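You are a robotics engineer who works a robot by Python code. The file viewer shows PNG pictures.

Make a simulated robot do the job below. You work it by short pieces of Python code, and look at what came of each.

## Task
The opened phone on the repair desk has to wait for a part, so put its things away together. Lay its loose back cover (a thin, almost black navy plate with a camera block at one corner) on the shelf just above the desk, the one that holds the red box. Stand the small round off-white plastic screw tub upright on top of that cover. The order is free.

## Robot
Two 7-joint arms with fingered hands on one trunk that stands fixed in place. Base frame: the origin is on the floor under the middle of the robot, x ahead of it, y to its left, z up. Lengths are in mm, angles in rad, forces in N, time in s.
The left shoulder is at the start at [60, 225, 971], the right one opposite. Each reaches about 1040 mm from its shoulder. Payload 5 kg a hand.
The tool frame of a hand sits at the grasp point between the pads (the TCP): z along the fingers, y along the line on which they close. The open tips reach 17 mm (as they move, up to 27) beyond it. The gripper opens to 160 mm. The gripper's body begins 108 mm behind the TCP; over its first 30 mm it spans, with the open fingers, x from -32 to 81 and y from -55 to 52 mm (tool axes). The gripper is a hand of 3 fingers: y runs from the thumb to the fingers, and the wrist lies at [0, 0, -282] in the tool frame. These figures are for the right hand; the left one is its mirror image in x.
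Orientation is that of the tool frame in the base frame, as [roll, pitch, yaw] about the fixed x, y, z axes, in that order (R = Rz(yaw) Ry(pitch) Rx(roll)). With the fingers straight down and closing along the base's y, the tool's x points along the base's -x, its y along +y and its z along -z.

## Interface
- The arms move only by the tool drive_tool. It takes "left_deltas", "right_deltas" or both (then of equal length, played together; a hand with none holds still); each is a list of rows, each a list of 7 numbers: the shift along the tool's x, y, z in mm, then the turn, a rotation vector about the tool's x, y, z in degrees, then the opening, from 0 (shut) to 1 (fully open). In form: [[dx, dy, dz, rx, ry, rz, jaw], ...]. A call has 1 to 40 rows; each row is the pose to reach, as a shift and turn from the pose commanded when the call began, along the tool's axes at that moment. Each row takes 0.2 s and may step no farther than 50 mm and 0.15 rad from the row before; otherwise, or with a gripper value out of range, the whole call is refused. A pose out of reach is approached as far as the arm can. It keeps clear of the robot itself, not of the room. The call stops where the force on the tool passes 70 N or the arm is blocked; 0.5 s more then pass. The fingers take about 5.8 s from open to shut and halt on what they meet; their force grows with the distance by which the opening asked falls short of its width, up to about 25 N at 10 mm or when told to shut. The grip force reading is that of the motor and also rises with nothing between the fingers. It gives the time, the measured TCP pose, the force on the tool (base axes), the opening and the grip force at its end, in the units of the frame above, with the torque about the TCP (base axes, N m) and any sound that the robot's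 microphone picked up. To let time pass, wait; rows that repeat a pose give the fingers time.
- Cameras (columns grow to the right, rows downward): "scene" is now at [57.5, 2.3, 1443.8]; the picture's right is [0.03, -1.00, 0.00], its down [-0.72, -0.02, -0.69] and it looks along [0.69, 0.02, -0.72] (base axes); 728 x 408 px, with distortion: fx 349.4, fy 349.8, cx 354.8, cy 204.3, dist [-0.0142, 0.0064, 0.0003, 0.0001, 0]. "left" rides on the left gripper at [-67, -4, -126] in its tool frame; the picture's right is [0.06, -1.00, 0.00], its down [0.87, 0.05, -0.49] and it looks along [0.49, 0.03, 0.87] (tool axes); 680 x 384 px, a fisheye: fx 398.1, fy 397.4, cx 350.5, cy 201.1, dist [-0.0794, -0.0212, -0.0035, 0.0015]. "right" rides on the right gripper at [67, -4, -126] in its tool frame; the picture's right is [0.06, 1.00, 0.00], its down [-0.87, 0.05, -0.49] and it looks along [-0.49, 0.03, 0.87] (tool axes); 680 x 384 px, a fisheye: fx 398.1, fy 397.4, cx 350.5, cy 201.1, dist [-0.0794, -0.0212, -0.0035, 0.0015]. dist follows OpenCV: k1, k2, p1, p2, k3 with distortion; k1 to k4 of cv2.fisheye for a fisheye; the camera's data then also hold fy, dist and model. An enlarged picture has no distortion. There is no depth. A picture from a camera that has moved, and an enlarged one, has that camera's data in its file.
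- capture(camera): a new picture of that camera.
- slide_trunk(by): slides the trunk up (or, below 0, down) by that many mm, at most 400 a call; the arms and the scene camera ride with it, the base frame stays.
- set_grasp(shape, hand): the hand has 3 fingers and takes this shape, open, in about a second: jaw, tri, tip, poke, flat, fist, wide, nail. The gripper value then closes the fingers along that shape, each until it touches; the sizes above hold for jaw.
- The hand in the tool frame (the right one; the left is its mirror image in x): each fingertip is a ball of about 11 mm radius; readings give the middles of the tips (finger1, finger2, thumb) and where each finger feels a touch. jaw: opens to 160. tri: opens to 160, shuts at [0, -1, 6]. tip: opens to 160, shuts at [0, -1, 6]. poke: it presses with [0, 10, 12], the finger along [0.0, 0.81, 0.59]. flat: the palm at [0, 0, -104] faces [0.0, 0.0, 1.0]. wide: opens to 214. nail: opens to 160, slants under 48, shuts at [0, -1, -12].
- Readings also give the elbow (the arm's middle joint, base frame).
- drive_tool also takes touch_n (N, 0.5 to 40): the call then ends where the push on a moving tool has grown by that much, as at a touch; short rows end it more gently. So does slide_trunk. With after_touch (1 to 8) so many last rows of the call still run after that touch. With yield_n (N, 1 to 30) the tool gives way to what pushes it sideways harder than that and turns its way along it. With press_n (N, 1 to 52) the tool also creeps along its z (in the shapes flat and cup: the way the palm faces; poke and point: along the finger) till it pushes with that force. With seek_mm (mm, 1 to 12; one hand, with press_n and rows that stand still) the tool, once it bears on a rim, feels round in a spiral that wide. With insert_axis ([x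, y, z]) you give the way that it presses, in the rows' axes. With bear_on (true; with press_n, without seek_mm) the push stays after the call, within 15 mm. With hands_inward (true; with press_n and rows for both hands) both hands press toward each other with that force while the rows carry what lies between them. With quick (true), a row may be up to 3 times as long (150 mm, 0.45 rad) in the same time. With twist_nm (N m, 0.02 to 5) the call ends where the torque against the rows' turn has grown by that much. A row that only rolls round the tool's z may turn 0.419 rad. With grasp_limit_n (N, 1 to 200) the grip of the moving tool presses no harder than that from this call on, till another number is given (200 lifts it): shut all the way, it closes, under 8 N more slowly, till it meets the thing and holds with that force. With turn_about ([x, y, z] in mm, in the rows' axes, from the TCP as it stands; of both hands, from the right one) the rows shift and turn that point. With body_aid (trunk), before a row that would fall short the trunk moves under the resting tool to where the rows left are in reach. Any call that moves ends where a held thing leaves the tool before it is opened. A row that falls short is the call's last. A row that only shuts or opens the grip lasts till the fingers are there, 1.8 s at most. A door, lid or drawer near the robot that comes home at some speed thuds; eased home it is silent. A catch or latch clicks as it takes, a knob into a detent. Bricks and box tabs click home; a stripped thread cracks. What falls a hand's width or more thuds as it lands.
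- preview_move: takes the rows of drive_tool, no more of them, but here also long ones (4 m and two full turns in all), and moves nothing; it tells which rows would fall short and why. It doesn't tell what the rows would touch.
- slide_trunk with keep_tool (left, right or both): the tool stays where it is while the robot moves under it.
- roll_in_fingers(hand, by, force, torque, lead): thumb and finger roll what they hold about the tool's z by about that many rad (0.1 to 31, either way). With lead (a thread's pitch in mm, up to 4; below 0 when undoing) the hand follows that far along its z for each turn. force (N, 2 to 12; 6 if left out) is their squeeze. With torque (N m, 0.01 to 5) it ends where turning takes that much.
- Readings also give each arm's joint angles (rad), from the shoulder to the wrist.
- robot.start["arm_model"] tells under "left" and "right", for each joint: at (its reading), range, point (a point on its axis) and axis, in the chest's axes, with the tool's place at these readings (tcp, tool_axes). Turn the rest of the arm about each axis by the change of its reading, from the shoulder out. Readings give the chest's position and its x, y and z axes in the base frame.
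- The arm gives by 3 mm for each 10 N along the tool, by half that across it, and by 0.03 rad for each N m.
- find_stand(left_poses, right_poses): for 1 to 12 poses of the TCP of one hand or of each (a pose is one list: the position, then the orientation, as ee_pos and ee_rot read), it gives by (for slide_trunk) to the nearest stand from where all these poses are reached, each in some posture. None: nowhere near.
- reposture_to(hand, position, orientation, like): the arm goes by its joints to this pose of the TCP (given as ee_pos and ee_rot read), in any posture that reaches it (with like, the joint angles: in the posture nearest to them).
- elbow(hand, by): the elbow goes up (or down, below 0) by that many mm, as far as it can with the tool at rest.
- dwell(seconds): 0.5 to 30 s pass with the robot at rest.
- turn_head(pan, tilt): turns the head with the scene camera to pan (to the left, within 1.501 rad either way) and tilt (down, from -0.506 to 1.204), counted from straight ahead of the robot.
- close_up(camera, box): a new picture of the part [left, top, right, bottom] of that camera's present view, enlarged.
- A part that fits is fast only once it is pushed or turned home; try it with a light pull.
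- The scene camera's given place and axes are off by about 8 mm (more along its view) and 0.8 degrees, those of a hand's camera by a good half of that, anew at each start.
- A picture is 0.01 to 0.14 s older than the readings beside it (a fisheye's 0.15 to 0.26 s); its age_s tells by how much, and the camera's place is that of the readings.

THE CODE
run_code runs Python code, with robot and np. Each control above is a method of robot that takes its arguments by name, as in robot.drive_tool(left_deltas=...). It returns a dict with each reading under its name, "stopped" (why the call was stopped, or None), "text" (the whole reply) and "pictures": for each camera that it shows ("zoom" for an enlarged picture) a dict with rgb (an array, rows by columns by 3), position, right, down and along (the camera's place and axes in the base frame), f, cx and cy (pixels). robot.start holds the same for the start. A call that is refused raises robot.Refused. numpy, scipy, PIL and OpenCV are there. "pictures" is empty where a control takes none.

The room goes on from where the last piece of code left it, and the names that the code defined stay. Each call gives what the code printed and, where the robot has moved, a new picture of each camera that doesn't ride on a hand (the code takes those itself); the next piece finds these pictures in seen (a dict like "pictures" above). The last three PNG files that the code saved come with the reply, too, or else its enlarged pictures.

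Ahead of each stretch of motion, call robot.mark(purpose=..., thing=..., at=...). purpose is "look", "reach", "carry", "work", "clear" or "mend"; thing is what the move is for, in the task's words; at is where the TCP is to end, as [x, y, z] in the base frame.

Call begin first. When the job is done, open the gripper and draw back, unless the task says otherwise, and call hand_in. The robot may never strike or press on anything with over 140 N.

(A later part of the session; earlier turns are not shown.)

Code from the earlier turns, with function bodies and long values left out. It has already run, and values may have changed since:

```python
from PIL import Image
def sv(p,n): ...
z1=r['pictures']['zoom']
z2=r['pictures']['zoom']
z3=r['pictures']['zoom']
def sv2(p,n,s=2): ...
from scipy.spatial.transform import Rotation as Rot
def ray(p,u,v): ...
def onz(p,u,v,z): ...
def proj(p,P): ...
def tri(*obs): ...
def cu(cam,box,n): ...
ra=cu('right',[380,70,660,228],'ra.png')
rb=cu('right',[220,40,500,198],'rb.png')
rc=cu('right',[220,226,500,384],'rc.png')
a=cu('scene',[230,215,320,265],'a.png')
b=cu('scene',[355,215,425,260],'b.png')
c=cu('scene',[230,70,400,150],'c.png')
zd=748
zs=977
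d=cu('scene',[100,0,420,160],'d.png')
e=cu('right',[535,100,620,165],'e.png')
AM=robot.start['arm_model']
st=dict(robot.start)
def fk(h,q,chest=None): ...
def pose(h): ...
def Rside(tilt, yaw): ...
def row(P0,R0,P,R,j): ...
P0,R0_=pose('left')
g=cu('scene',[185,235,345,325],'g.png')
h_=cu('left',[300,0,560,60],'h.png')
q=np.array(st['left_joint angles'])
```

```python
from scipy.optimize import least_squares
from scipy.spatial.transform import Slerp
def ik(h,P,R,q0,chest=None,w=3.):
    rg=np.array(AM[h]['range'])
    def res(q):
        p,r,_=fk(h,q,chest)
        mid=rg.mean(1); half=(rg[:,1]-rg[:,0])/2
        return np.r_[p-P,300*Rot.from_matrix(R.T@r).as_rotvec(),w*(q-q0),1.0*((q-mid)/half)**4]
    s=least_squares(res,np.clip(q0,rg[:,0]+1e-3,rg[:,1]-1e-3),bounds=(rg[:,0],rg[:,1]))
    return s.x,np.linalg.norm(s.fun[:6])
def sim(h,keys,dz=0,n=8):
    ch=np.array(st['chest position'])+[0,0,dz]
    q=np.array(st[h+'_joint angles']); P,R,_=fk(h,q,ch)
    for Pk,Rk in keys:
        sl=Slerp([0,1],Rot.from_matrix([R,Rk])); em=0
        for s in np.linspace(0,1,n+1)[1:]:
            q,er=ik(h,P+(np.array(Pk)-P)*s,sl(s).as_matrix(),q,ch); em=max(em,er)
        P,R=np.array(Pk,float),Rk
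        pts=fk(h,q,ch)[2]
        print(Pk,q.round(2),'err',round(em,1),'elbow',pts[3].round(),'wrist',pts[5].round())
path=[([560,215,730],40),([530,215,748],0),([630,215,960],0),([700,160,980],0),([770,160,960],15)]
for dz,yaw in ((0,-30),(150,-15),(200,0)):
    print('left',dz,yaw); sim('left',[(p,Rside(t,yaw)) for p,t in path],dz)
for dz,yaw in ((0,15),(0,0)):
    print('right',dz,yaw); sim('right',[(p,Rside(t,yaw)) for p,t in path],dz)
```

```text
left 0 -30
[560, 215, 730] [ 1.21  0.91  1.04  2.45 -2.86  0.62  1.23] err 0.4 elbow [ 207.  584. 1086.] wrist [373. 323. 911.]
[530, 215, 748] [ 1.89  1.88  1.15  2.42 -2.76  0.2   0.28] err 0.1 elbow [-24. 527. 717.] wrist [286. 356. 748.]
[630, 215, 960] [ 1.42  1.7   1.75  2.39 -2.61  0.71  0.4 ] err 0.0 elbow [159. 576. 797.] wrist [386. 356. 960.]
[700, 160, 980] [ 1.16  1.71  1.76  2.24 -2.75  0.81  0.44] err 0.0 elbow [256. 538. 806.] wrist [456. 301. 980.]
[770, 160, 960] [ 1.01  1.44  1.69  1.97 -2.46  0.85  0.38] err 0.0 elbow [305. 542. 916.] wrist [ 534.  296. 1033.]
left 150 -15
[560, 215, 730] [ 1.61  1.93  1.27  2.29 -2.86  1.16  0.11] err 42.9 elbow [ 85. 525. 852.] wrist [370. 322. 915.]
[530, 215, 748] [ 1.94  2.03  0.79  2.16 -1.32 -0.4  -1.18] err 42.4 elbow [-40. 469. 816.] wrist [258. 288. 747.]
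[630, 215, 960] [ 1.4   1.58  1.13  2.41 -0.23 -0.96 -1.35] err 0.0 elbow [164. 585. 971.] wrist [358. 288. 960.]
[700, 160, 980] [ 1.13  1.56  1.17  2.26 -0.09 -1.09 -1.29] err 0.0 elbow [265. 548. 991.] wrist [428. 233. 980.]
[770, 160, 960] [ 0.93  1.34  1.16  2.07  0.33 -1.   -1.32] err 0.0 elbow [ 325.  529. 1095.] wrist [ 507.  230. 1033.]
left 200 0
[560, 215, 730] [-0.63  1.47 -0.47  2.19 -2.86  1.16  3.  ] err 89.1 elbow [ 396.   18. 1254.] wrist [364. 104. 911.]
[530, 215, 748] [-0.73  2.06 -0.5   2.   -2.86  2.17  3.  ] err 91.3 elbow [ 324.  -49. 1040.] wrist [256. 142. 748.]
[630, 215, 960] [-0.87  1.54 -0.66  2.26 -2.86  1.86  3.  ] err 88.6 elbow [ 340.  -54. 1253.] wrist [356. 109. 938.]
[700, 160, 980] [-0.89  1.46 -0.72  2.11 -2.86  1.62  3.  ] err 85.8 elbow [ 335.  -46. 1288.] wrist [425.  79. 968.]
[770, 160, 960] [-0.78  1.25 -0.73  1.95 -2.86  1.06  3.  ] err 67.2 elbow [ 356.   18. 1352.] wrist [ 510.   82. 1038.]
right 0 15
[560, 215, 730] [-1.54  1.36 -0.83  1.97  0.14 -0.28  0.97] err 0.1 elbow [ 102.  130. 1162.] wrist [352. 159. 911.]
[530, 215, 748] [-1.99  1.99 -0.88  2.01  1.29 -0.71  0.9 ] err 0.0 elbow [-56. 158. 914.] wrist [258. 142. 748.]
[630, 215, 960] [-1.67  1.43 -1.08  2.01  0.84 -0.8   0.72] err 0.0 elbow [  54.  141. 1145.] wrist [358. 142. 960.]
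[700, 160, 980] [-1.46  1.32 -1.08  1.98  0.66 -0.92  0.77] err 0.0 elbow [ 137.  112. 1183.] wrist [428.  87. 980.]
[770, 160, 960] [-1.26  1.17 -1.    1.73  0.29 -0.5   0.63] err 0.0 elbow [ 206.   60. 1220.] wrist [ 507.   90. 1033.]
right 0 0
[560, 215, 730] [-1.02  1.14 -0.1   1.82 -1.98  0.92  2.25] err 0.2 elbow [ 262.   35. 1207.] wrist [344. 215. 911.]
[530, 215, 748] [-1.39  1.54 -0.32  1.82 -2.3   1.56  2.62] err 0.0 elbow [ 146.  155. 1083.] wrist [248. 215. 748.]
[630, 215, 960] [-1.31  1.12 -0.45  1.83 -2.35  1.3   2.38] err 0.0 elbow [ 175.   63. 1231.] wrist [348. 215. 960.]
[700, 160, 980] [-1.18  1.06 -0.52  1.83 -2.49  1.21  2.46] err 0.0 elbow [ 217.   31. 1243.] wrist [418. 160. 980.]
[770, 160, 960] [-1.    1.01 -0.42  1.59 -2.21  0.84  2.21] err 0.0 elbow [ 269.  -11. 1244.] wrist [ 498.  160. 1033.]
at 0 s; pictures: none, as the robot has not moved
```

```python
def ik_e(h,P,R,q0,ez,chest=None):
    rg=np.array(AM[h]['range'])
    def res(q):
        p,r,pts=fk(h,q,chest)
        return np.r_[p-P,300*Rot.from_matrix(R.T@r).as_rotvec(),0.2*(pts[3][2]-ez)]
    s=least_squares(res,np.clip(q0,rg[:,0]+1e-3,rg[:,1]-1e-3),bounds=(rg[:,0],rg[:,1]))
    return s.x,np.linalg.norm(s.fun[:6])
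for dz,yaw in ((0,-25),(100,-15)):
  ch=np.array(st['chest position'])+[0,0,dz]
  print('dz',dz,'yaw',yaw)
  for p,t in [([560,215,800],40),([570,215,740],35),([570,215,740],20)]+path[1:]:
    for ez in (850,950,1050,1150):
        out=[]
        for q0 in ([1.2,1.2,1.1,2.3,-2.6,.8,1.],[1.2,1.2,1.1,2.3,0,-.9,-1.3]):
            q,er=ik_e('left',p,Rside(t,yaw),np.array(q0),ez,ch); out.append(f"{q.round(2)} e{er:.0f} {fk('left',q,ch)[2][3].round()}")
        print(p,t,ez,' | '.join(out))
```

```text
.15 -2.07] e0 [156. 598. 850.]
[570, 215, 740] 35 950 [ 1.37  1.26  1.27  2.48 -2.83  0.94  0.82] e0 [176. 612. 950.] | [ 1.37  1.26  1.27  2.48  0.81 -0.94 -1.82] e0 [176. 612. 950.]
[570, 215, 740] 35 1050 [ 1.31  1.09  1.18  2.47 -2.86  0.81  1.05] e7 [ 191.  605. 1017.] | [ 1.25  1.    1.08  2.48  0.51 -0.78 -1.45] e0 [ 204.  595. 1050.]
[570, 215, 740] 35 1150 [ 1.25  0.97  1.13  2.46 -2.86  0.72  1.2 ] e16 [ 201.  593. 1063.] | [ 0.99  0.75  0.75  2.48  0.1  -0.74 -0.88] e0 [ 244.  538. 1150.]
[570, 215, 740] 20 850 [ 1.6   1.67  1.33  2.47 -2.86  0.8   0.45] e12 [ 85. 585. 790.] | [ 1.53  1.5   1.2   2.49  0.35 -0.77 -1.87] e0 [112. 607. 850.]
[570, 215, 740] 20 950 [ 1.58  1.54  1.31  2.46 -2.86  0.72  0.6 ] e21 [ 96. 604. 835.] | [ 1.4   1.23  1.02  2.49  0.   -0.78 -1.35] e0 [159. 617. 950.]
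[570, 215, 740] 20 1050 [ 1.55  1.44  1.29  2.45 -2.86  0.66  0.72] e30 [107. 615. 876.] | [ 1.18  0.99  0.76  2.49 -0.26 -0.93 -0.81] e0 [ 219.  589. 1050.]
[570, 215, 740] 20 1150 [ 1.52  1.34  1.27  2.44 -2.86  0.62  0.83] e39 [118. 621. 914.] | [ 0.68  0.78  0.22  2.49 -0.36 -1.27 -0.22] e0 [ 306.  492. 1150.]
[530, 215, 748] 0 850 [ 1.92  1.92  1.15  2.45 -2.86  0.28  0.31] e12 [-35. 512. 704.] | [ 1.61  1.46  0.86  2.46 -0.85 -0.73 -1.  ] e0 [ 76. 610. 850.]
[530, 215, 748] 0 950 [ 1.91  1.88  1.16  2.44 -2.86  0.25  0.36] e19 [-32. 526. 718.] | [ 1.31  1.21  0.59  2.46 -0.82 -1.18 -0.6 ] e0 [180. 611. 950.]
[530, 215, 748] 0 1050 [ 1.89  1.83  1.17  2.44 -2.86  0.23  0.41] e26 [-28. 539. 733.] | [ 0.73  1.04  0.03  2.46 -0.48 -1.9  -0.04] e0 [ 334.  512. 1050.]
[530, 215, 748] 0 1150 [ 1.88  1.78  1.18  2.44 -2.86  0.21  0.47] e34 [-24. 552. 750.] | [ 0.32  1.07 -0.36  2.47 -0.06 -2.4   0.48] e5 [ 408.  402. 1078.]
[630, 215, 960] 0 850 [ 1.41  1.61  1.7   2.44 -2.86  0.78  0.65] e5 [163. 588. 827.] | [ 1.41  1.55  1.65  2.45  0.55 -0.75 -1.94] e0 [162. 597. 850.]
[630, 215, 960] 0 950 [ 1.42  1.49  1.67  2.43 -2.86  0.7   0.8 ] e14 [157. 605. 873.] | [ 1.41  1.28  1.5   2.45  0.18 -0.69 -1.45] e0 [159. 617. 950.]
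[630, 215, 960] 0 1050 [ 1.43  1.38  1.65  2.41 -2.86  0.64  0.92] e24 [153. 614. 915.] | [ 1.37  1.02  1.35  2.45 -0.15 -0.75 -0.94] e0 [ 166.  607. 1050.]
[630, 215, 960] 0 1150 [ 1.44  1.28  1.64  2.4  -2.86  0.6   1.02] e33 [150. 619. 953.] | [ 1.25  0.74  1.11  2.45 -0.36 -0.92 -0.45] e0 [ 184.  566. 1150.]
[700, 160, 980] 0 850 [ 1.14  1.69  1.76  2.26 -2.86  0.91  0.5 ] e11 [262. 538. 814.] | [ 1.15  1.58  1.66  2.28  0.57 -0.88 -1.93] e0 [261. 554. 850.]
[700, 160, 980] 0 950 [ 1.16  1.53  1.68  2.25 -2.86  0.81  0.71] e20 [256. 565. 872.] | [ 1.15  1.31  1.49  2.28  0.31 -0.8  -1.5 ] e0 [256. 578. 950.]
[700, 160, 980] 0 1050 [ 1.17  1.39  1.63  2.24 -2.86  0.74  0.87] e28 [251. 578. 924.] | [ 1.1   1.05  1.31  2.28  0.05 -0.81 -1.03] e0 [ 255.  571. 1050.]
[700, 160, 980] 0 1150 [ 1.17  1.27  1.59  2.23 -2.86  0.69  1.01] e37 [247. 584. 970.] | [ 0.96  0.78  1.05  2.28 -0.16 -0.92 -0.54] e0 [ 258.  529. 1150.]
[770, 160, 960] 15 850 [ 0.95  1.64  1.83  2.02 -2.69  1.14  0.25] e0 [324. 506. 850.] | [ 0.95  1.64  1.83  2.02  1.08 -1.14 -2.27] e0 [324. 506. 850.]
[770, 160, 960] 15 950 [ 0.99  1.35  1.6   2.02 -2.64  0.88  0.65] e0 [307. 545. 950.] | [ 0.99  1.35  1.6   2.02  0.96 -0.88 -2.03] e0 [307. 545. 950.]
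[770, 160, 960] 15 1050 [ 0.97  1.08  1.39  2.02 -2.74  0.66  1.11] e0 [ 294.  546. 1050.] | [ 0.97  1.08  1.39  2.02  0.74 -0.66 -1.7 ] e0 [ 294.  546. 1050.]
[770, 160, 960] 15 1150 [ 0.91  0.9   1.23  2.01 -2.86  0.54  1.45] e5 [ 287.  527. 1117.] | [ 0.86  0.81  1.1   2.02  0.31 -0.51 -1.11] e0 [ 284.  511. 1150.]
dz 100 yaw -15
[560, 215, 800] 40 850 [ 1.41  1.67  1.44  2.48 -2.86  1.43  0.37] e24 [164. 575. 899.] | [ 1.39  1.81  1.43  2.52  1.03 -1.63 -1.9 ] e0 [168. 545. 850.]
[560, 215, 800] 40 950 [ 1.35  1.49  1.34  2.48 -2.86  1.33  0.6 ] e20 [184. 594. 963.] | [ 1.33  1.52  1.29  2.52  0.92 -1.42 -1.69] e0 [193. 587. 950.]
[560, 215, 800] 40 1050 [ 1.28  1.3   1.24  2.48 -2.86  1.2   0.84] e20 [ 207.  600. 1037.] | [ 1.23  1.26  1.13  2.52  0.78 -1.24 -1.45] e0 [ 223.  595. 1050.]
[560, 215, 800] 40 1150 [ 1.2   1.13  1.14  2.48 -2.86  1.09  1.07] e24 [ 228.  591. 1107.] | [ 1.07  1.02  0.92  2.52  0.59 -1.11 -1.15] e0 [ 258.  569. 1150.]
[570, 215, 740] 35 850 [ 1.56  1.85  1.33  2.37 -2.86  1.17  0.21] e41 [101. 545. 828.] | [ 1.47  1.77  1.18  2.44  0.63 -1.28 -1.93] e0 [134. 555. 850.]
[570, 215, 740] 35 950 [ 1.49  1.67  1.27  2.37 -2.86  1.09  0.43] e43 [130. 578. 888.] | [ 1.33  1.5   1.02  2.44  0.48 -1.19 -1.57] e0 [188. 589. 950.]
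[570, 215, 740] 35 1050 [ 1.41  1.51  1.2   2.37 -2.86  1.02  0.64] e47 [160. 597. 949.] | [ 1.14  1.25  0.82  2.44  0.32 -1.15 -1.18] e0 [ 249.  582. 1050.]
[570, 215, 740] 35 1150 [ 1.33  1.36  1.14  2.36 -2.86  0.96  0.83] e53 [ 189.  603. 1007.] | [ 0.84  1.03  0.5   2.44  0.17 -1.19 -0.7 ] e0 [ 317.  527. 1150.]
[570, 215, 740] 20 850 [ 1.82  2.06  1.22  2.34 -2.86  0.75  0.05] e39 [ 10. 483. 765.] | [ 1.57  1.75  0.97  2.39  0.01 -0.93 -1.75] e0 [ 93. 561. 850.]
[570, 215, 740] 20 950 [ 1.82  2.06  1.22  2.34 -2.86  0.76  0.05] e39 [ 10. 483. 765.] | [ 1.34  1.47  0.78  2.39 -0.16 -1.1  -1.21] e0 [179. 592. 950.]
[570, 215, 740] 20 1050 [ 1.82  2.06  1.22  2.34 -2.86  0.76  0.06] e39 [ 10. 484. 766.] | [ 1.03  1.25  0.5   2.39 -0.18 -1.36 -0.7 ] e0 [ 278.  565. 1050.]
[570, 215, 740] 20 1150 [ 1.76  1.92  1.21  2.33 -2.86  0.7   0.22] e50 [ 27. 524. 803.] | [ 0.43  1.12 -0.05  2.39  0.01 -1.8   0.03] e0 [ 402.  426. 1150.]
[530, 215, 748] 0 850 [ 2.07  2.06  0.98  2.28 -2.86  0.09  0.17] e39 [-77. 453. 768.] | [ 1.64  1.73  0.69  2.29 -0.97 -0.89 -1.05] e0 [ 57. 563. 850.]
[530, 215, 748] 0 950 [ 2.08  2.06  0.97  2.28 -2.86  0.09  0.17] e39 [-78. 452. 768.] | [ 1.21  1.47  0.39  2.29 -0.71 -1.53 -0.59] e0 [217. 577. 950.]
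[530, 215, 748] 0 1050 [ 2.08  2.06  0.97  2.28 -2.86  0.09  0.17] e39 [-79. 452. 768.] | [ 0.38  1.41 -0.26  2.29  0.52 -2.86  0.78] e0 [ 431.  384. 1044.]
[530, 215, 748] 0 1150 [ 2.08  2.06  0.97  2.28 -2.86  0.09  0.17] e39 [-79. 452. 768.] | [ 0.35  1.39 -0.28  2.31  0.54 -2.86  0.81] e6 [ 435.  376. 1053.]
[630, 215, 960] 0 850 [ 1.52  2.06  1.63  2.42 -2.86  0.83  0.16] e37 [117. 494. 776.] | [ 1.45  1.8   1.39  2.47  0.16 -0.94 -1.84] e0 [147. 552. 850.]
[630, 215, 960] 0 950 [ 1.52  2.06  1.63  2.42 -2.86  0.84  0.16] e37 [118. 494. 776.] | [ 1.37  1.51  1.24  2.47 -0.04 -1.02 -1.39] e0 [176. 593. 950.]
[630, 215, 960] 0 1050 [ 1.52  1.96  1.61  2.41 -2.86  0.8   0.27] e43 [119. 521. 803.] | [ 1.26  1.25  1.08  2.47 -0.15 -1.17 -0.99] e0 [ 212.  599. 1050.]
[630, 215, 960] 0 1150 [ 1.51  1.81  1.59  2.41 -2.86  0.75  0.43] e54 [124. 557. 850.] | [ 1.07  1.01  0.84  2.47 -0.17 -1.37 -0.59] e0 [ 256.  570. 1150.]
[700, 160, 980] 0 850 [ 1.24  2.06  1.74  2.23 -2.86  0.87  0.13] e54 [213. 469. 788.] | [ 1.18  1.84  1.47  2.31  0.21 -1.06 -1.83] e0 [244. 508. 850.]
[700, 160, 980] 0 950 [ 1.24  2.06  1.74  2.23 -2.86  0.88  0.13] e54 [214. 469. 789.] | [ 1.12  1.55  1.3   2.31  0.09 -1.12 -1.41] e0 [269. 549. 950.]
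[700, 160, 980] 0 1050 [ 1.24  2.01  1.72  2.23 -2.86  0.87  0.19] e57 [217. 483. 803.] | [ 1.02  1.3   1.12  2.31  0.02 -1.21 -1.03] e0 [ 294.  555. 1050.]
[700, 160, 980] 0 1150 [ 1.24  1.79  1.65  2.22 -2.86  0.83  0.42] e68 [226. 532. 869.] | [ 0.86  1.06  0.89  2.31  0.01 -1.34 -0.65] e0 [ 319.  526. 1150.]
[770, 160, 960] 15 850 [ 1.02  1.78  1.7   2.03 -2.86  1.1   0.32] e36 [298. 497. 890.] | [ 0.98  1.91  1.72  2.09  0.71 -1.27 -2.14] e0 [305. 458. 850.]
[770, 160, 960] 15 950 [ 1.02  1.6   1.58  2.03 -2.86  1.03  0.55] e34 [305. 523. 950.] | [ 0.99  1.6   1.5   2.09  0.62 -1.13 -1.8 ] e0 [313. 516. 950.]
[770, 160, 960] 15 1050 [ 0.99  1.42  1.47  2.03 -2.86  0.96  0.78] e36 [ 311.  538. 1016.] | [ 0.94  1.33  1.29  2.09  0.51 -1.03 -1.46] e0 [ 321.  533. 1050.]
[770, 160, 960] 15 1150 [ 0.95  1.26  1.35  2.03 -2.86  0.9   1.  ] e39 [ 316.  538. 1081.] | [ 0.83  1.08  1.06  2.09  0.37 -0.97 -1.08] e0 [ 330.  516. 1150.]
at 0 s; pictures: none, as the robot has not moved
```

```python
qs=np.array(st['left_joint angles'])
for Pp,t,yaw,ez in (([510,250,850],35,-35,1080),([520,240,820],35,-32,1060)):
    qe,er=ik_e('left',Pp,Rside(t,yaw),np.array([1.2,1.0,1.1,2.3,0.5,-.8,-1.4]),ez)
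    print(qe,er)
    for s in np.linspace(0,1,11):
        P,R,pts=fk('left',qs+(qe-qs)*s)
        print(round(s,1),P.round(),'fing',(P+R@[0,91,6]).round(),'thumb',(P+R@[0,-92,5]).round(),'wr',pts[5].round(),'el',pts[3].round())
# side panel front edge: intersect rays with plane y=430
for (u,v) in ((92,200),(205,409)):
    o,dd=ray(d,u,v); print(o+dd*(440-o[1])/dd[1])
print('mm top',tri((z1,135,152),(ra,548,482)))
```

```text
[ 1.688  0.952  1.625  2.526  1.43  -0.519 -2.473] 6.202925155358372e-13
0.0 [ 447.  290. 1145.] fing [ 447.  381. 1140.] thumb [ 447.  198. 1140.] wr [ 447.  290. 1427.] el [ 106.  353. 1352.]
0.1 [ 478.  240. 1075.] fing [ 522.  317. 1056.] thumb [ 433.  160. 1082.] wr [ 490.  277. 1354.] el [ 143.  354. 1346.]
0.2 [ 497.  187. 1010.] fing [570. 234. 982.] thumb [ 422.  136. 1028.] wr [ 518.  276. 1277.] el [ 178.  367. 1331.]
0.3 [510. 136. 963.] fing [597. 152. 939.] thumb [421. 115. 977.] wr [ 529.  282. 1203.] el [ 207.  390. 1310.]
0.4 [524.  98. 935.] fing [615.  94. 931.] thumb [432.  94. 932.] wr [ 524.  293. 1138.] el [ 226.  422. 1284.]
0.5 [544.  79. 923.] fing [632.  71. 944.] thumb [456.  78. 896.] wr [ 507.  306. 1085.] el [ 233.  459. 1252.]
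0.6 [565.  85. 917.] fing [645.  82. 960.] thumb [487.  78. 868.] wr [ 481.  320. 1046.] el [ 226.  500. 1218.]
0.7 [580. 113. 909.] fing [648. 115. 969.] thumb [515. 102. 844.] wr [ 448.  335. 1022.] el [ 205.  539. 1182.]
0.8 [578. 157. 894.] fing [636. 156. 965.] thumb [527. 150. 818.] wr [ 411.  351. 1010.] el [ 169.  573. 1146.]
0.9 [555. 205. 873.] fing [606. 192. 948.] thumb [512. 213. 793.] wr [ 368.  367. 1008.] el [ 120.  600. 1112.]
1.0 [510. 250. 850.] fing [557. 217. 921.] thumb [470. 278. 772.] wr [ 321.  382. 1012.] el [  61.  615. 1080.]
[ 1.596  0.993  1.504  2.553  1.114 -0.597 -2.151] 3.293481992196574e-13
0.0 [ 447.  290. 1145.] fing [ 447.  381. 1140.] thumb [ 447.  198. 1140.] wr [ 447.  290. 1427.] el [ 106.  353. 1352.]
0.1 [ 481.  249. 1071.] fing [ 524.  329. 1055.] thumb [ 438.  168. 1075.] wr [ 492.  277. 1351.] el [ 145.  354. 1345.]
0.2 [503. 204. 998.] fing [574. 256. 974.] thumb [ 430.  148. 1012.] wr [ 520.  275. 1270.] el [ 182.  366. 1331.]
0.3 [515. 158. 940.] fing [600. 179. 917.] thumb [427. 131. 953.] wr [ 531.  281. 1193.] el [ 213.  388. 1309.]
0.4 [524. 118. 901.] fing [615. 118. 893.] thumb [432. 112. 900.] wr [ 526.  290. 1124.] el [ 234.  419. 1281.]
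0.5 [537.  93. 879.] fing [627.  85. 893.] thumb [447.  94. 857.] wr [ 508.  301. 1067.] el [ 244.  456. 1248.]
0.6 [552.  89. 868.] fing [635.  82. 905.] thumb [471.  87. 825.] wr [ 481.  312. 1025.] el [ 241.  496. 1211.]
0.7 [565. 107. 861.] fing [638. 104. 916.] thumb [496. 101. 800.] wr [448. 324. 997.] el [ 223.  536. 1173.]
0.8 [567. 143. 851.] fing [629. 139. 918.] thumb [511. 140. 778.] wr [410. 336. 983.] el [ 191.  572. 1134.]
0.9 [553. 190. 837.] fing [606. 176. 910.] thumb [507. 198. 758.] wr [369. 349. 979.] el [ 146.  600. 1096.]
1.0 [520. 240. 820.] fing [568. 210. 891.] thumb [479. 266. 742.] wr [324. 362. 982.] el [  91.  619. 1060.]
[ 690.471  440.    1118.201]
[713.87  440.    859.268]
mm top (array([636.2, 281.2, 893.1]), [13.8, 13.8])
at 0 s; pictures: none, as the robot has not moved
```

```python
res=[]
for Pp in ([520,225,790],[530,220,775],[540,220,790]):
 for t in (30,40):
  for yaw in (-25,-30):
   for ez in (1050,1100,1150,1190):
    qe,er=ik_e('left',Pp,Rside(t,yaw),np.array([1.2,1.0,1.1,2.3,0.5,-.8,-1.4]),ez)
    if er>.5: continue
    tr=np.array([fk('left',qs+(qe-qs)*s)[0] for s in np.linspace(0,1,21)])
    u=(tr[-1]-tr[0]);u/=np.linalg.norm(u); dv=tr-tr[0]; dv-=np.outer(dv@u,u)
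    res.append((round(np.linalg.norm(dv,axis=1).max()),Pp,t,yaw,ez,qe.round(2),tr[:,0].max().round(),tr[:,2].min().round()))
for r_ in sorted(res,key=lambda r:r[0])[:14]: print(r_)
def interp(P0,R0,j0,keys):
    rows=[];P,R,j=P0,R0,j0
    for Pk,Rk,jk,n in keys:
        sl=Slerp([0,1],Rot.from_matrix([R,Rk]))
        for s in np.linspace(0,1,n+1)[1:]:
            rows.append(row(P0,R0,P+(np.array(Pk)-P)*s,sl(s).as_matrix(),j+(jk-j)*s))
        P,R,j=np.array(Pk,float),Rk,jk
    return rows
for yaw in (-25,-30):
    rows=interp(P0,R0_,1,[([530,220,775],Rside(35,yaw),.5,16),([565,215,722],Rside(35,yaw),.5,2),([535,215,722],Rside(35,yaw),.5,1),([525,215,750],Rside(0,yaw),.2,5),([540,215,790],Rside(0,yaw),0,1),([630,220,960],Rside(0,yaw),0,4),([650,200,1005],Rside(0,yaw),0,1),([700,160,980],Rside(0,yaw),0,2)])
    r=robot.preview_move(left_deltas=rows); print({k:v for k,v in r.items() if k!='pictures'})
```

```text
(40, [540, 220, 790], 30, -30, 1150, array([ 1.3 ,  0.73,  1.01,  2.56, -0.03, -0.57, -0.99]), np.float64(542.0), np.float64(766.0))
(52, [530, 220, 775], 40, -30, 1190, array([ 1.19,  0.62,  0.99,  2.54,  0.29, -0.48, -1.19]), np.float64(543.0), np.float64(775.0))
(61, [540, 220, 790], 30, -30, 1100, array([ 1.4 ,  0.87,  1.16,  2.56,  0.26, -0.57, -1.35]), np.float64(544.0), np.float64(775.0))
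(64, [540, 220, 790], 30, -30, 1190, array([ 1.16,  0.62,  0.83,  2.56, -0.26, -0.63, -0.67]), np.float64(556.0), np.float64(765.0))
(69, [520, 225, 790], 40, -30, 1190, array([ 1.31,  0.62,  1.12,  2.57,  0.43, -0.45, -1.34]), np.float64(537.0), np.float64(790.0))
(71, [540, 220, 790], 40, -30, 1190, array([ 1.23,  0.63,  1.07,  2.52,  0.45, -0.45, -1.33]), np.float64(554.0), np.float64(790.0))
(84, [540, 220, 790], 40, -25, 1190, array([ 1.19,  0.63,  1.07,  2.55,  0.51, -0.59, -1.23]), np.float64(560.0), np.float64(790.0))
(89, [530, 220, 775], 40, -30, 1150, array([ 1.3 ,  0.74,  1.13,  2.54,  0.58, -0.53, -1.5 ]), np.float64(551.0), np.float64(775.0))
(96, [540, 220, 790], 30, -30, 1050, array([ 1.46,  1.  ,  1.26,  2.56,  0.53, -0.61, -1.66]), np.float64(551.0), np.float64(787.0))
(105, [520, 225, 790], 40, -30, 1150, array([ 1.39,  0.74,  1.24,  2.57,  0.71, -0.53, -1.63]), np.float64(547.0), np.float64(790.0))
(107, [540, 220, 790], 40, -30, 1150, array([ 1.32,  0.74,  1.2 ,  2.52,  0.73, -0.52, -1.63]), np.float64(564.0), np.float64(790.0))
(114, [540, 220, 790], 40, -25, 1150, array([ 1.28,  0.75,  1.2 ,  2.55,  0.72, -0.67, -1.46]), np.float64(568.0), np.float64(790.0))
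(124, [530, 220, 775], 40, -30, 1100, array([ 1.37,  0.88,  1.26,  2.54,  0.84, -0.64, -1.77]), np.float64(564.0), np.float64(775.0))
(139, [520, 225, 790], 40, -30, 1100, array([ 1.44,  0.88,  1.35,  2.57,  0.95, -0.64, -1.86]), np.float64(562.0), np.float64(790.0))
{'stopped': None, 'text': 'left hand would fall short: row 12, 13, 14, 15, 16, 17, 18, 19, 20, 21, 22, 23, 24, 25, 26, 27, 28, 29, 30 (row 12: joint 4 at its end (1 is at the shoulder); short by 25.0 mm and 0.14 rad; another posture of the arm reaches the last pose; with body_aid the robot looks for a place from which the rows are in reach)\nleft fingertips at the last pose, as now bent (base frame): [[698.0, 143.0, 1072.0], [711.0, 171.0, 1072.0], [704.0, 158.0, 889.0]]', 'left hand would fall short': 'row 12, 13, 14, 15, 16, 17, 18, 19, 20, 21, 22, 23, 24, 25, 26, 27, 28, 29, 30 (row 12: joint 4 at its end (1 is at the shoulder); short by 25.0 mm and 0.14 rad; another posture of the arm reaches the last pose; with body_aid the robot looks for a place from which the rows are in reach)', 'left fingertips at the last pose, as now bent (base frame)': [[698.0, 143.0, 1072.0], [711.0, 171.0, 1072.0], [704.0, 158.0, 889.0]]}
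{'stopped': None, 'text': 'left hand would fall short: row 12, 13, 14, 15, 16, 17, 18, 19, 20, 21, 22, 23, 24, 25, 26, 27, 28, 29 (row 12: joint 4 at its end (1 is at the shoulder); short by 23.0 mm and 0.14 rad; another posture of the arm reaches the last pose; with body_aid the robot looks for a place from which the rows are in reach)\nleft fingertips at the last pose, as now bent (base frame): [[697.0, 144.0, 1072.0], [712.0, 170.0, 1072.0], [703.0, 157.0, 889.0]]', 'left hand would fall short': 'row 12, 13, 14, 15, 16, 17, 18, 19, 20, 21, 22, 23, 24, 25, 26, 27, 28, 29 (row 12: joint 4 at its end (1 is at the shoulder); short by 23.0 mm and 0.14 rad; another posture of the arm reaches the last pose; with body_aid the robot looks for a place from which the rows are in reach)', 'left fingertips at the last pose, as now bent (base frame)': [[697.0, 144.0, 1072.0], [712.0, 170.0, 1072.0], [703.0, 157.0, 889.0]]}
at 0 s; pictures: scene
```

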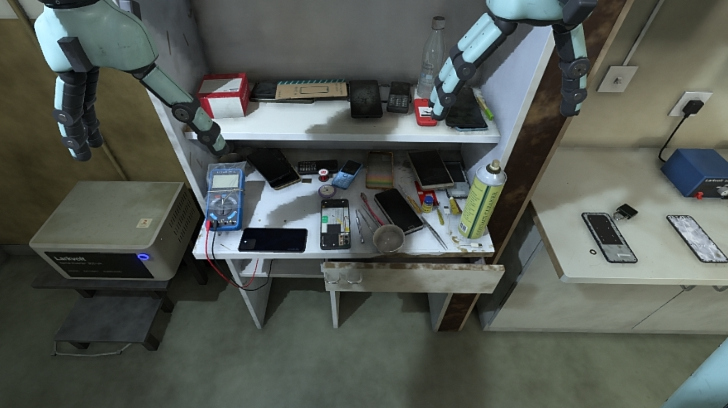

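```python
def upd(r,show=('left',)):
    for k,v in r.items():
        if k not in('pictures',): st[k]=v
    print('stopped:',r['stopped'],'t',r.get('t'))
    for k,v in r.items():
        if k in('pictures','text','stopped','t','chest axes'): continue
        if k.startswith('left') and 'left' not in show: continue
        if k.startswith('right') and 'right' not in show: continue
        print(' ',k,v)
    return r
robot.mark(purpose='reach',thing='back cover',at=[565,213,725])
r=upd(robot.slide_trunk(by=150,keep_tool='both'),('left','right'))
S1=robot.capture(camera='scene')['pictures']['scene']
```

```text
stopped: None t 2.8
  left_ee_pos [447.3, 289.3, 1144.5]
  left_ee_rot [-3.141, 0.0, -3.141]
  left_wrist_force [-0.5, 0.2, -0.7]
  left_moment [0.01, -0.03, 0.03]
  left_grip_width 159.8
  left_finger_force 0.1
  left_shape jaw
  left_fingertips [[-14.3, 91.0, 6.0], [14.9, 90.5, 6.2], [0.0, -92.1, 5.0]]
  left_joint angles [-0.169, 0.019, -0.056, 1.925, -0.799, 1.496, 1.372]
  left_elbow [106.6, 355.8, 1502.2]
  right_ee_pos [493.8, -195.5, 1183.6]
  right_ee_rot [-3.14, 0.0, 3.141]
  right_wrist_force [-0.1, 0.5, -0.2]
  right_moment [-0.01, 0.01, 0.0]
  right_grip_width 160.0
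  right_finger_force 0.1
  right_shape jaw
  right_fingertips [[14.8, 89.8, 7.1], [-15.4, 90.1, 6.9], [0.1, -91.6, 4.6]]
  right_joint angles [-0.257, 0.183, 0.075, 1.71, -0.848, 1.653, -1.646]
  right_elbow [168.0, -329.3, 1497.2]
  trunk travel left (down, up) [-509.0, 81.0]
  chest position [0.2, 0.7, 1119.8]
  head pan, tilt [0.026, 0.81]
at 3 s; pictures: scene
```

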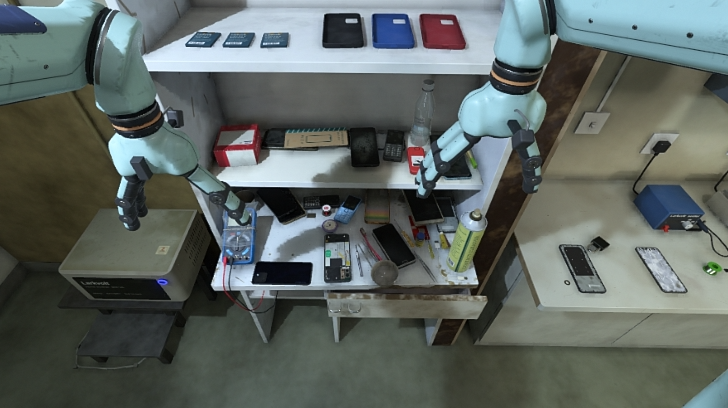

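```python
qs=np.array(st['left_joint angles'])
res=[]
for Pp in ([520,215,800],[525,215,780],[510,215,820]):
 for t in (30,35):
  for yaw in (-15,-20):
   for ez in (1050,1100,1150,1200,1250):
    qe,er=ik_e('left',Pp,Rside(t,yaw),np.array([1.2,1.0,1.1,2.3,0.5,-.8,-1.4]),ez)
    if er>.5: continue
    tr=np.array([fk('left',qs+(qe-qs)*s)[0] for s in np.linspace(0,1,21)])
    u=(tr[-1]-tr[0]);u/=np.linalg.norm(u); dv=tr-tr[0]; dv-=np.outer(dv@u,u)
    res.append((round(np.linalg.norm(dv,axis=1).max()),Pp,t,yaw,ez,qe.round(2),float(tr[:,0].max().round()),float(tr[:,2].min().round())))
for r_ in sorted(res,key=lambda r:r[0])[:24]: print(r_)
P0,R0_=pose('left')
for yaw in (-15,-20):
    rows=interp(P0,R0_,1,[([530,220,775],Rside(35,yaw),.5,16),([565,215,722],Rside(35,yaw),.5,2),([535,215,722],Rside(35,yaw),.5,1),([525,215,750],Rside(0,yaw),.2,5),([540,215,790],Rside(0,yaw),0,1),([630,220,960],Rside(0,yaw),0,4),([650,200,1005],Rside(0,yaw),0,1),([700,160,980],Rside(0,yaw),0,2)])
    r=robot.preview_move(left_deltas=rows); print(r['text'])
a1=cu('scene',[240,250,330,300],'a1.png')
```

```text
(30, [520, 215, 800], 30, -20, 1150, array([ 1.11,  1.11,  0.58,  2.54, -0.06, -1.16, -0.89]), 520.0, 782.0)
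(30, [520, 215, 800], 35, -20, 1200, array([ 0.97,  1.  ,  0.52,  2.55,  0.05, -1.14, -0.8 ]), 528.0, 795.0)
(33, [525, 215, 780], 35, -20, 1150, array([ 1.08,  1.11,  0.61,  2.51,  0.07, -1.1 , -0.97]), 527.0, 776.0)
(38, [525, 215, 780], 30, -15, 1100, array([ 1.13,  1.23,  0.6 ,  2.52,  0.04, -1.3 , -0.92]), 528.0, 765.0)
(38, [525, 215, 780], 30, -20, 1150, array([ 1.03,  1.11,  0.48,  2.5 , -0.11, -1.19, -0.78]), 531.0, 768.0)
(39, [525, 215, 780], 30, -20, 1100, array([ 1.21,  1.22,  0.65,  2.5 , -0.05, -1.09, -1.06]), 525.0, 763.0)
(39, [525, 215, 780], 35, -20, 1200, array([ 0.87,  1.01,  0.4 ,  2.51, -0.02, -1.18, -0.68]), 541.0, 778.0)
(42, [525, 215, 780], 30, -15, 1150, array([ 0.93,  1.13,  0.43,  2.52,  0.01, -1.4 , -0.66]), 546.0, 771.0)
(42, [525, 215, 780], 35, -15, 1150, array([ 1.  ,  1.12,  0.56,  2.53,  0.16, -1.28, -0.83]), 538.0, 777.0)
(44, [520, 215, 800], 30, -20, 1200, array([ 0.89,  1.01,  0.37,  2.54, -0.11, -1.28, -0.6 ]), 539.0, 789.0)
(44, [520, 215, 800], 35, -20, 1150, array([ 1.15,  1.11,  0.7 ,  2.55,  0.15, -1.09, -1.07]), 521.0, 793.0)
(45, [520, 215, 800], 35, -20, 1250, array([ 0.71,  0.91,  0.26,  2.55, -0.04, -1.24, -0.48]), 546.0, 798.0)
(47, [525, 215, 780], 35, -15, 1200, array([ 0.78,  1.03,  0.35,  2.53,  0.11, -1.35, -0.56]), 553.0, 779.0)
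(49, [520, 215, 800], 30, -20, 1100, array([ 1.27,  1.22,  0.73,  2.54,  0.03, -1.08, -1.15]), 520.0, 777.0)
(54, [525, 215, 780], 35, -20, 1100, array([ 1.23,  1.23,  0.76,  2.51,  0.17, -1.06, -1.23]), 525.0, 774.0)
(56, [525, 215, 780], 30, -20, 1200, array([ 0.77,  1.03,  0.23,  2.5 , -0.14, -1.35, -0.46]), 556.0, 775.0)
(56, [525, 215, 780], 35, -15, 1100, array([ 1.16,  1.23,  0.71,  2.53,  0.23, -1.24, -1.07]), 529.0, 775.0)
(58, [525, 215, 780], 35, -20, 1250, array([ 0.55,  0.95,  0.08,  2.51, -0.07, -1.32, -0.3 ]), 563.0, 780.0)
(59, [525, 215, 780], 30, -15, 1050, array([ 1.28,  1.34,  0.74,  2.52,  0.09, -1.23, -1.17]), 525.0, 760.0)
(61, [525, 215, 780], 30, -15, 1200, array([ 0.65,  1.05,  0.17,  2.52,  0.02, -1.54, -0.33]), 570.0, 777.0)
(63, [525, 215, 780], 30, -20, 1050, array([ 1.35,  1.34,  0.79,  2.5 ,  0.05, -1.03, -1.32]), 525.0, 759.0)
(64, [520, 215, 800], 35, -20, 1100, array([ 1.28,  1.23,  0.84,  2.55,  0.26, -1.07, -1.3 ]), 521.0, 791.0)
(65, [525, 215, 780], 35, -15, 1250, array([ 0.44,  0.97,  0.02,  2.53,  0.08, -1.48, -0.18]), 572.0, 780.0)
(66, [520, 215, 800], 30, -20, 1250, array([ 0.52,  0.95,  0.01,  2.54, -0.11, -1.48, -0.2 ]), 567.0, 796.0)
left hand would fall short: row 9, 10, 11, 12, 13, 14, 15, 16, 17, 18, 19, 20, 21, 22, 23, 24, 25, 26, 27, 28, 29, 30, 31, 32 (row 9: joint 4 at its end (1 is at the shoulder); short by 12.0 mm and 0.07 rad; another posture of the arm reaches the last pose; with body_aid the robot looks for a place from which the rows are in reach)
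left fingertips at the last pose, as now bent (base frame): [[701.0, 143.0, 1072.0], [709.0, 172.0, 1072.0], [704.0, 158.0, 889.0]]
left hand would fall short: row 9, 10, 11, 12, 13, 14, 15, 16, 17, 18, 19, 20, 21, 22, 23, 24, 25, 26, 27, 28, 29, 30, 31, 32 (row 9: joint 4 at its end (1 is at the shoulder); short by 20.0 mm and 0.105 rad; another posture of the arm reaches the last pose; with body_aid the robot looks for a place from which the rows are in reach)
left fingertips at the last pose, as now bent (base frame): [[700.0, 143.0, 1072.0], [710.0, 171.0, 1072.0], [704.0, 158.0, 889.0]]
at 3 s; pictures: scene, a1.png
```

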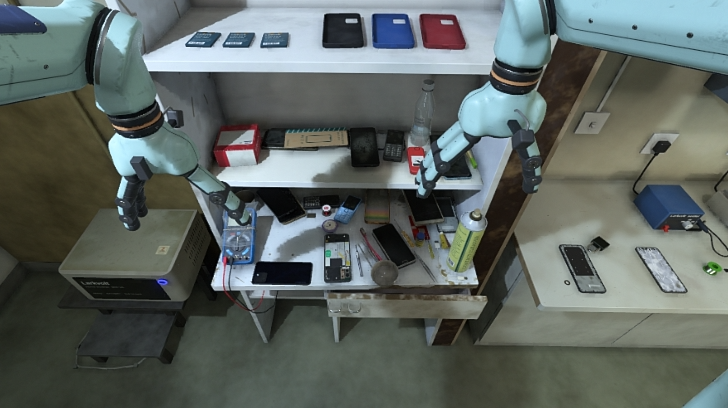

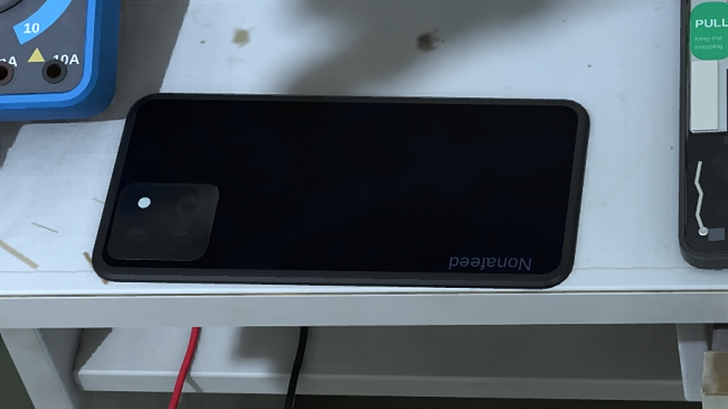

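```python
YAW=-20
Pp=[520,213,800]; Rp=Rside(35,YAW)
qe,er=ik_e('left',Pp,Rp,np.array([1.2,1.0,1.1,2.3,0.5,-.8,-1.4]),1165)
ok=True
for s in np.linspace(0,1,11):
    P,R,pts=fk('left',qs+(qe-qs)*s)
    for tip in (P+R@[0,91,6],P+R@[0,-92,5]):
        if tip[0]>520 and tip[2]<850: ok=False
        if tip[0]>630: ok=False
    print(round(s,1),P.round(),(P+R@[0,91,6]).round(),(P+R@[0,-92,5]).round())
if ok:
    r=upd(robot.reposture_to(hand='left',position=Pp,orientation=list(map(float,Rot.from_matrix(Rp).as_euler('xyz'))),like=list(map(float,qe))))
    L1=robot.capture(camera='left')['pictures']['left']; sv2(L1,'l.png'); pose1=pose('left')
```

```text
0.0 [ 447.  290. 1143.] [ 447.  381. 1137.] [ 447.  198. 1138.]
0.1 [ 478.  277. 1077.] [ 508.  363. 1068.] [ 448.  190. 1074.]
0.2 [ 499.  261. 1010.] [553. 333. 999.] [ 444.  187. 1010.]
0.3 [510. 242. 947.] [583. 296. 937.] [438. 184. 947.]
0.4 [516. 220. 894.] [599. 257. 890.] [433. 181. 887.]
0.5 [517. 200. 851.] [606. 221. 858.] [430. 175. 834.]
0.6 [518. 184. 821.] [606. 194. 843.] [433. 170. 790.]
0.7 [519. 176. 803.] [602. 178. 841.] [441. 169. 755.]
0.8 [521. 177. 794.] [595. 173. 848.] [453. 176. 733.]
0.9 [522. 189. 794.] [585. 179. 859.] [465. 196. 722.]
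1.0 [520. 213. 800.] [574. 193. 871.] [474. 230. 722.]
at 3 s; pictures: none, as the robot has not moved
```

```python
r=upd(robot.reposture_to(hand='left',position=Pp,orientation=list(map(float,Rot.from_matrix(Rp).as_euler('xyz'))),like=list(map(float,qe))))
L1=robot.capture(camera='left')['pictures']['left']; sv2(L1,'l.png'); pose1=pose('left'); st1=dict(st)
s1=cu('scene',[180,220,380,340],'s1.png')
```

```text
stopped: None t 8.7
  left_ee_pos [520.8, 213.0, 799.6]
  left_ee_rot [2.18, 0.002, 1.221]
  left_wrist_force [0.3, -0.1, -0.3]
  left_moment [0.01, 0.01, 0.0]
  left_grip_width 159.8
  left_finger_force 0.0
  left_shape jaw
  left_fingertips [[-14.3, 91.0, 6.0], [14.9, 90.5, 6.2], [0.0, -92.1, 5.0]]
  left_joint angles [1.115, 1.089, 0.674, 2.548, 0.134, -1.096, -1.019]
  left_elbow [245.5, 579.0, 1157.0]
  trunk travel left (down, up) [-509.0, 81.0]
  chest position [-0.3, 1.0, 1120.8]
  head pan, tilt [0.026, 0.81]
at 9 s; pictures: scene, l.png, s1.png
```

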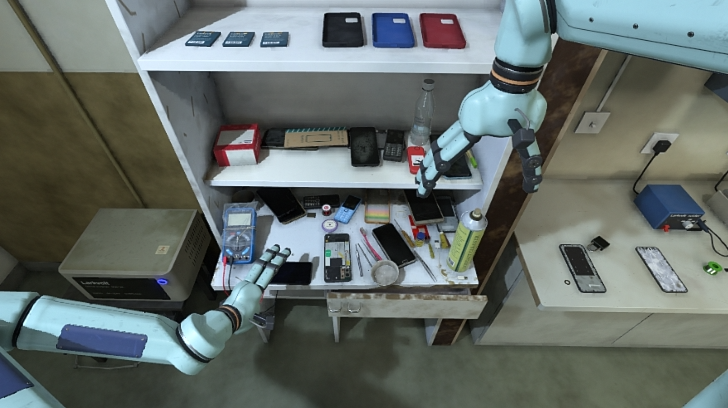

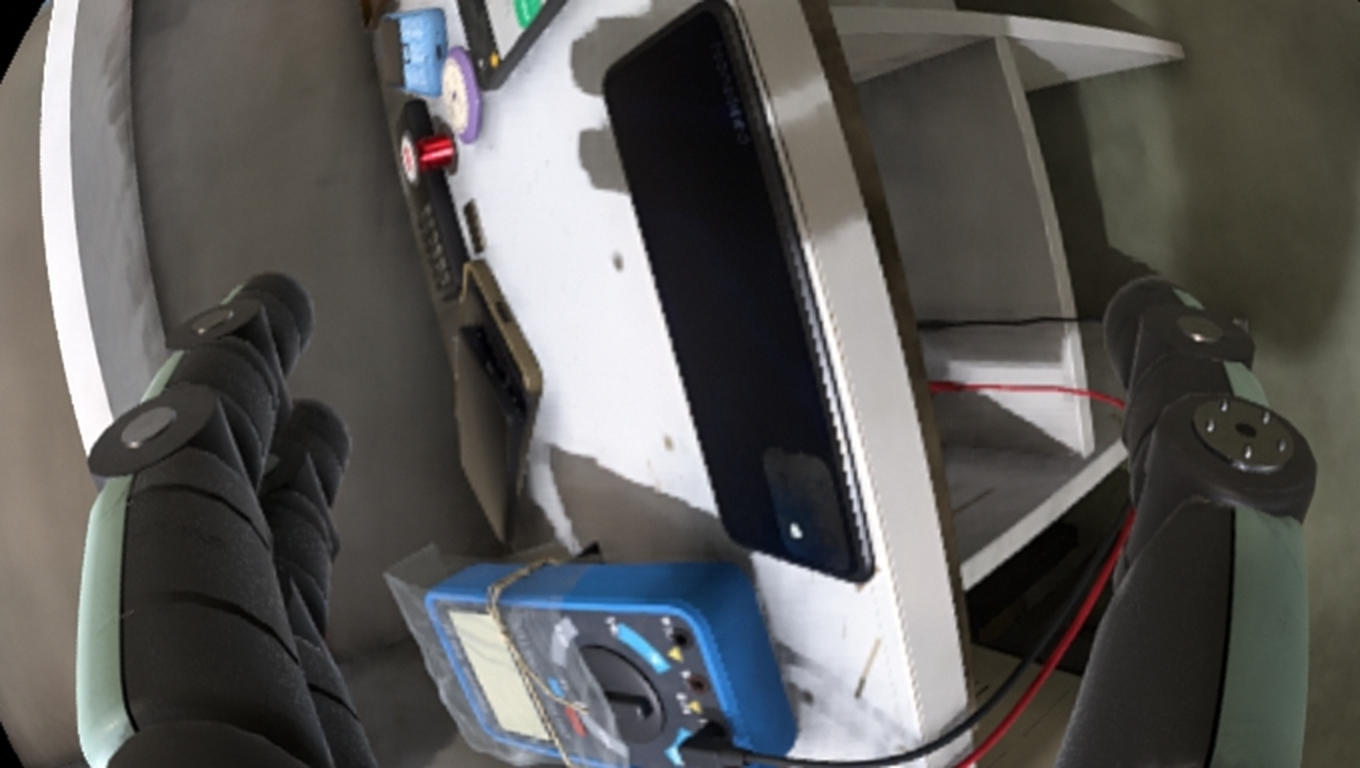

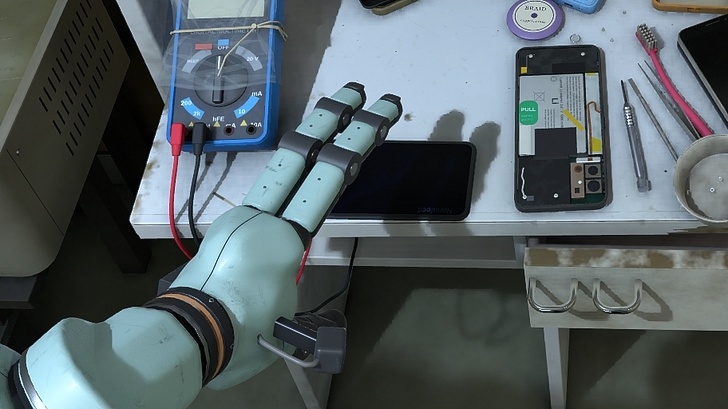

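```python
def cug(cam,box,n,gam=0.6):
    p=robot.close_up(camera=cam,box=box)['pictures']['zoom']
    Image.fromarray((255*(p['rgb']/255.)**gam).astype('uint8')).save(n); return p
l1a=cug('left',[290,180,490,380],'l1a.png')
l1b=cug('left',[220,0,440,220],'l1b.png')
s1b=cu('scene',[260,235,300,260],'s1b.png')
P,R=pose('left')
tips=np.array(st['left_fingertips'])@R.T+P
print(tips, proj(s1b,tips), proj(L1,tips)*2, s1b['f'])
```

```text
[[569.489 180.168 870.825]
 [579.381 207.641 870.242]
 [475.089 229.508 721.208]] [[ 512.325  296.148]
 [ 356.558  245.441]
 [ 258.876 1250.976]] [[ 262.53   338.649]
 [ 301.404  454.933]
 [1135.418  350.7  ]] 5364.5
at 9 s; pictures: l1a.png, l1b.png, s1b.png
```

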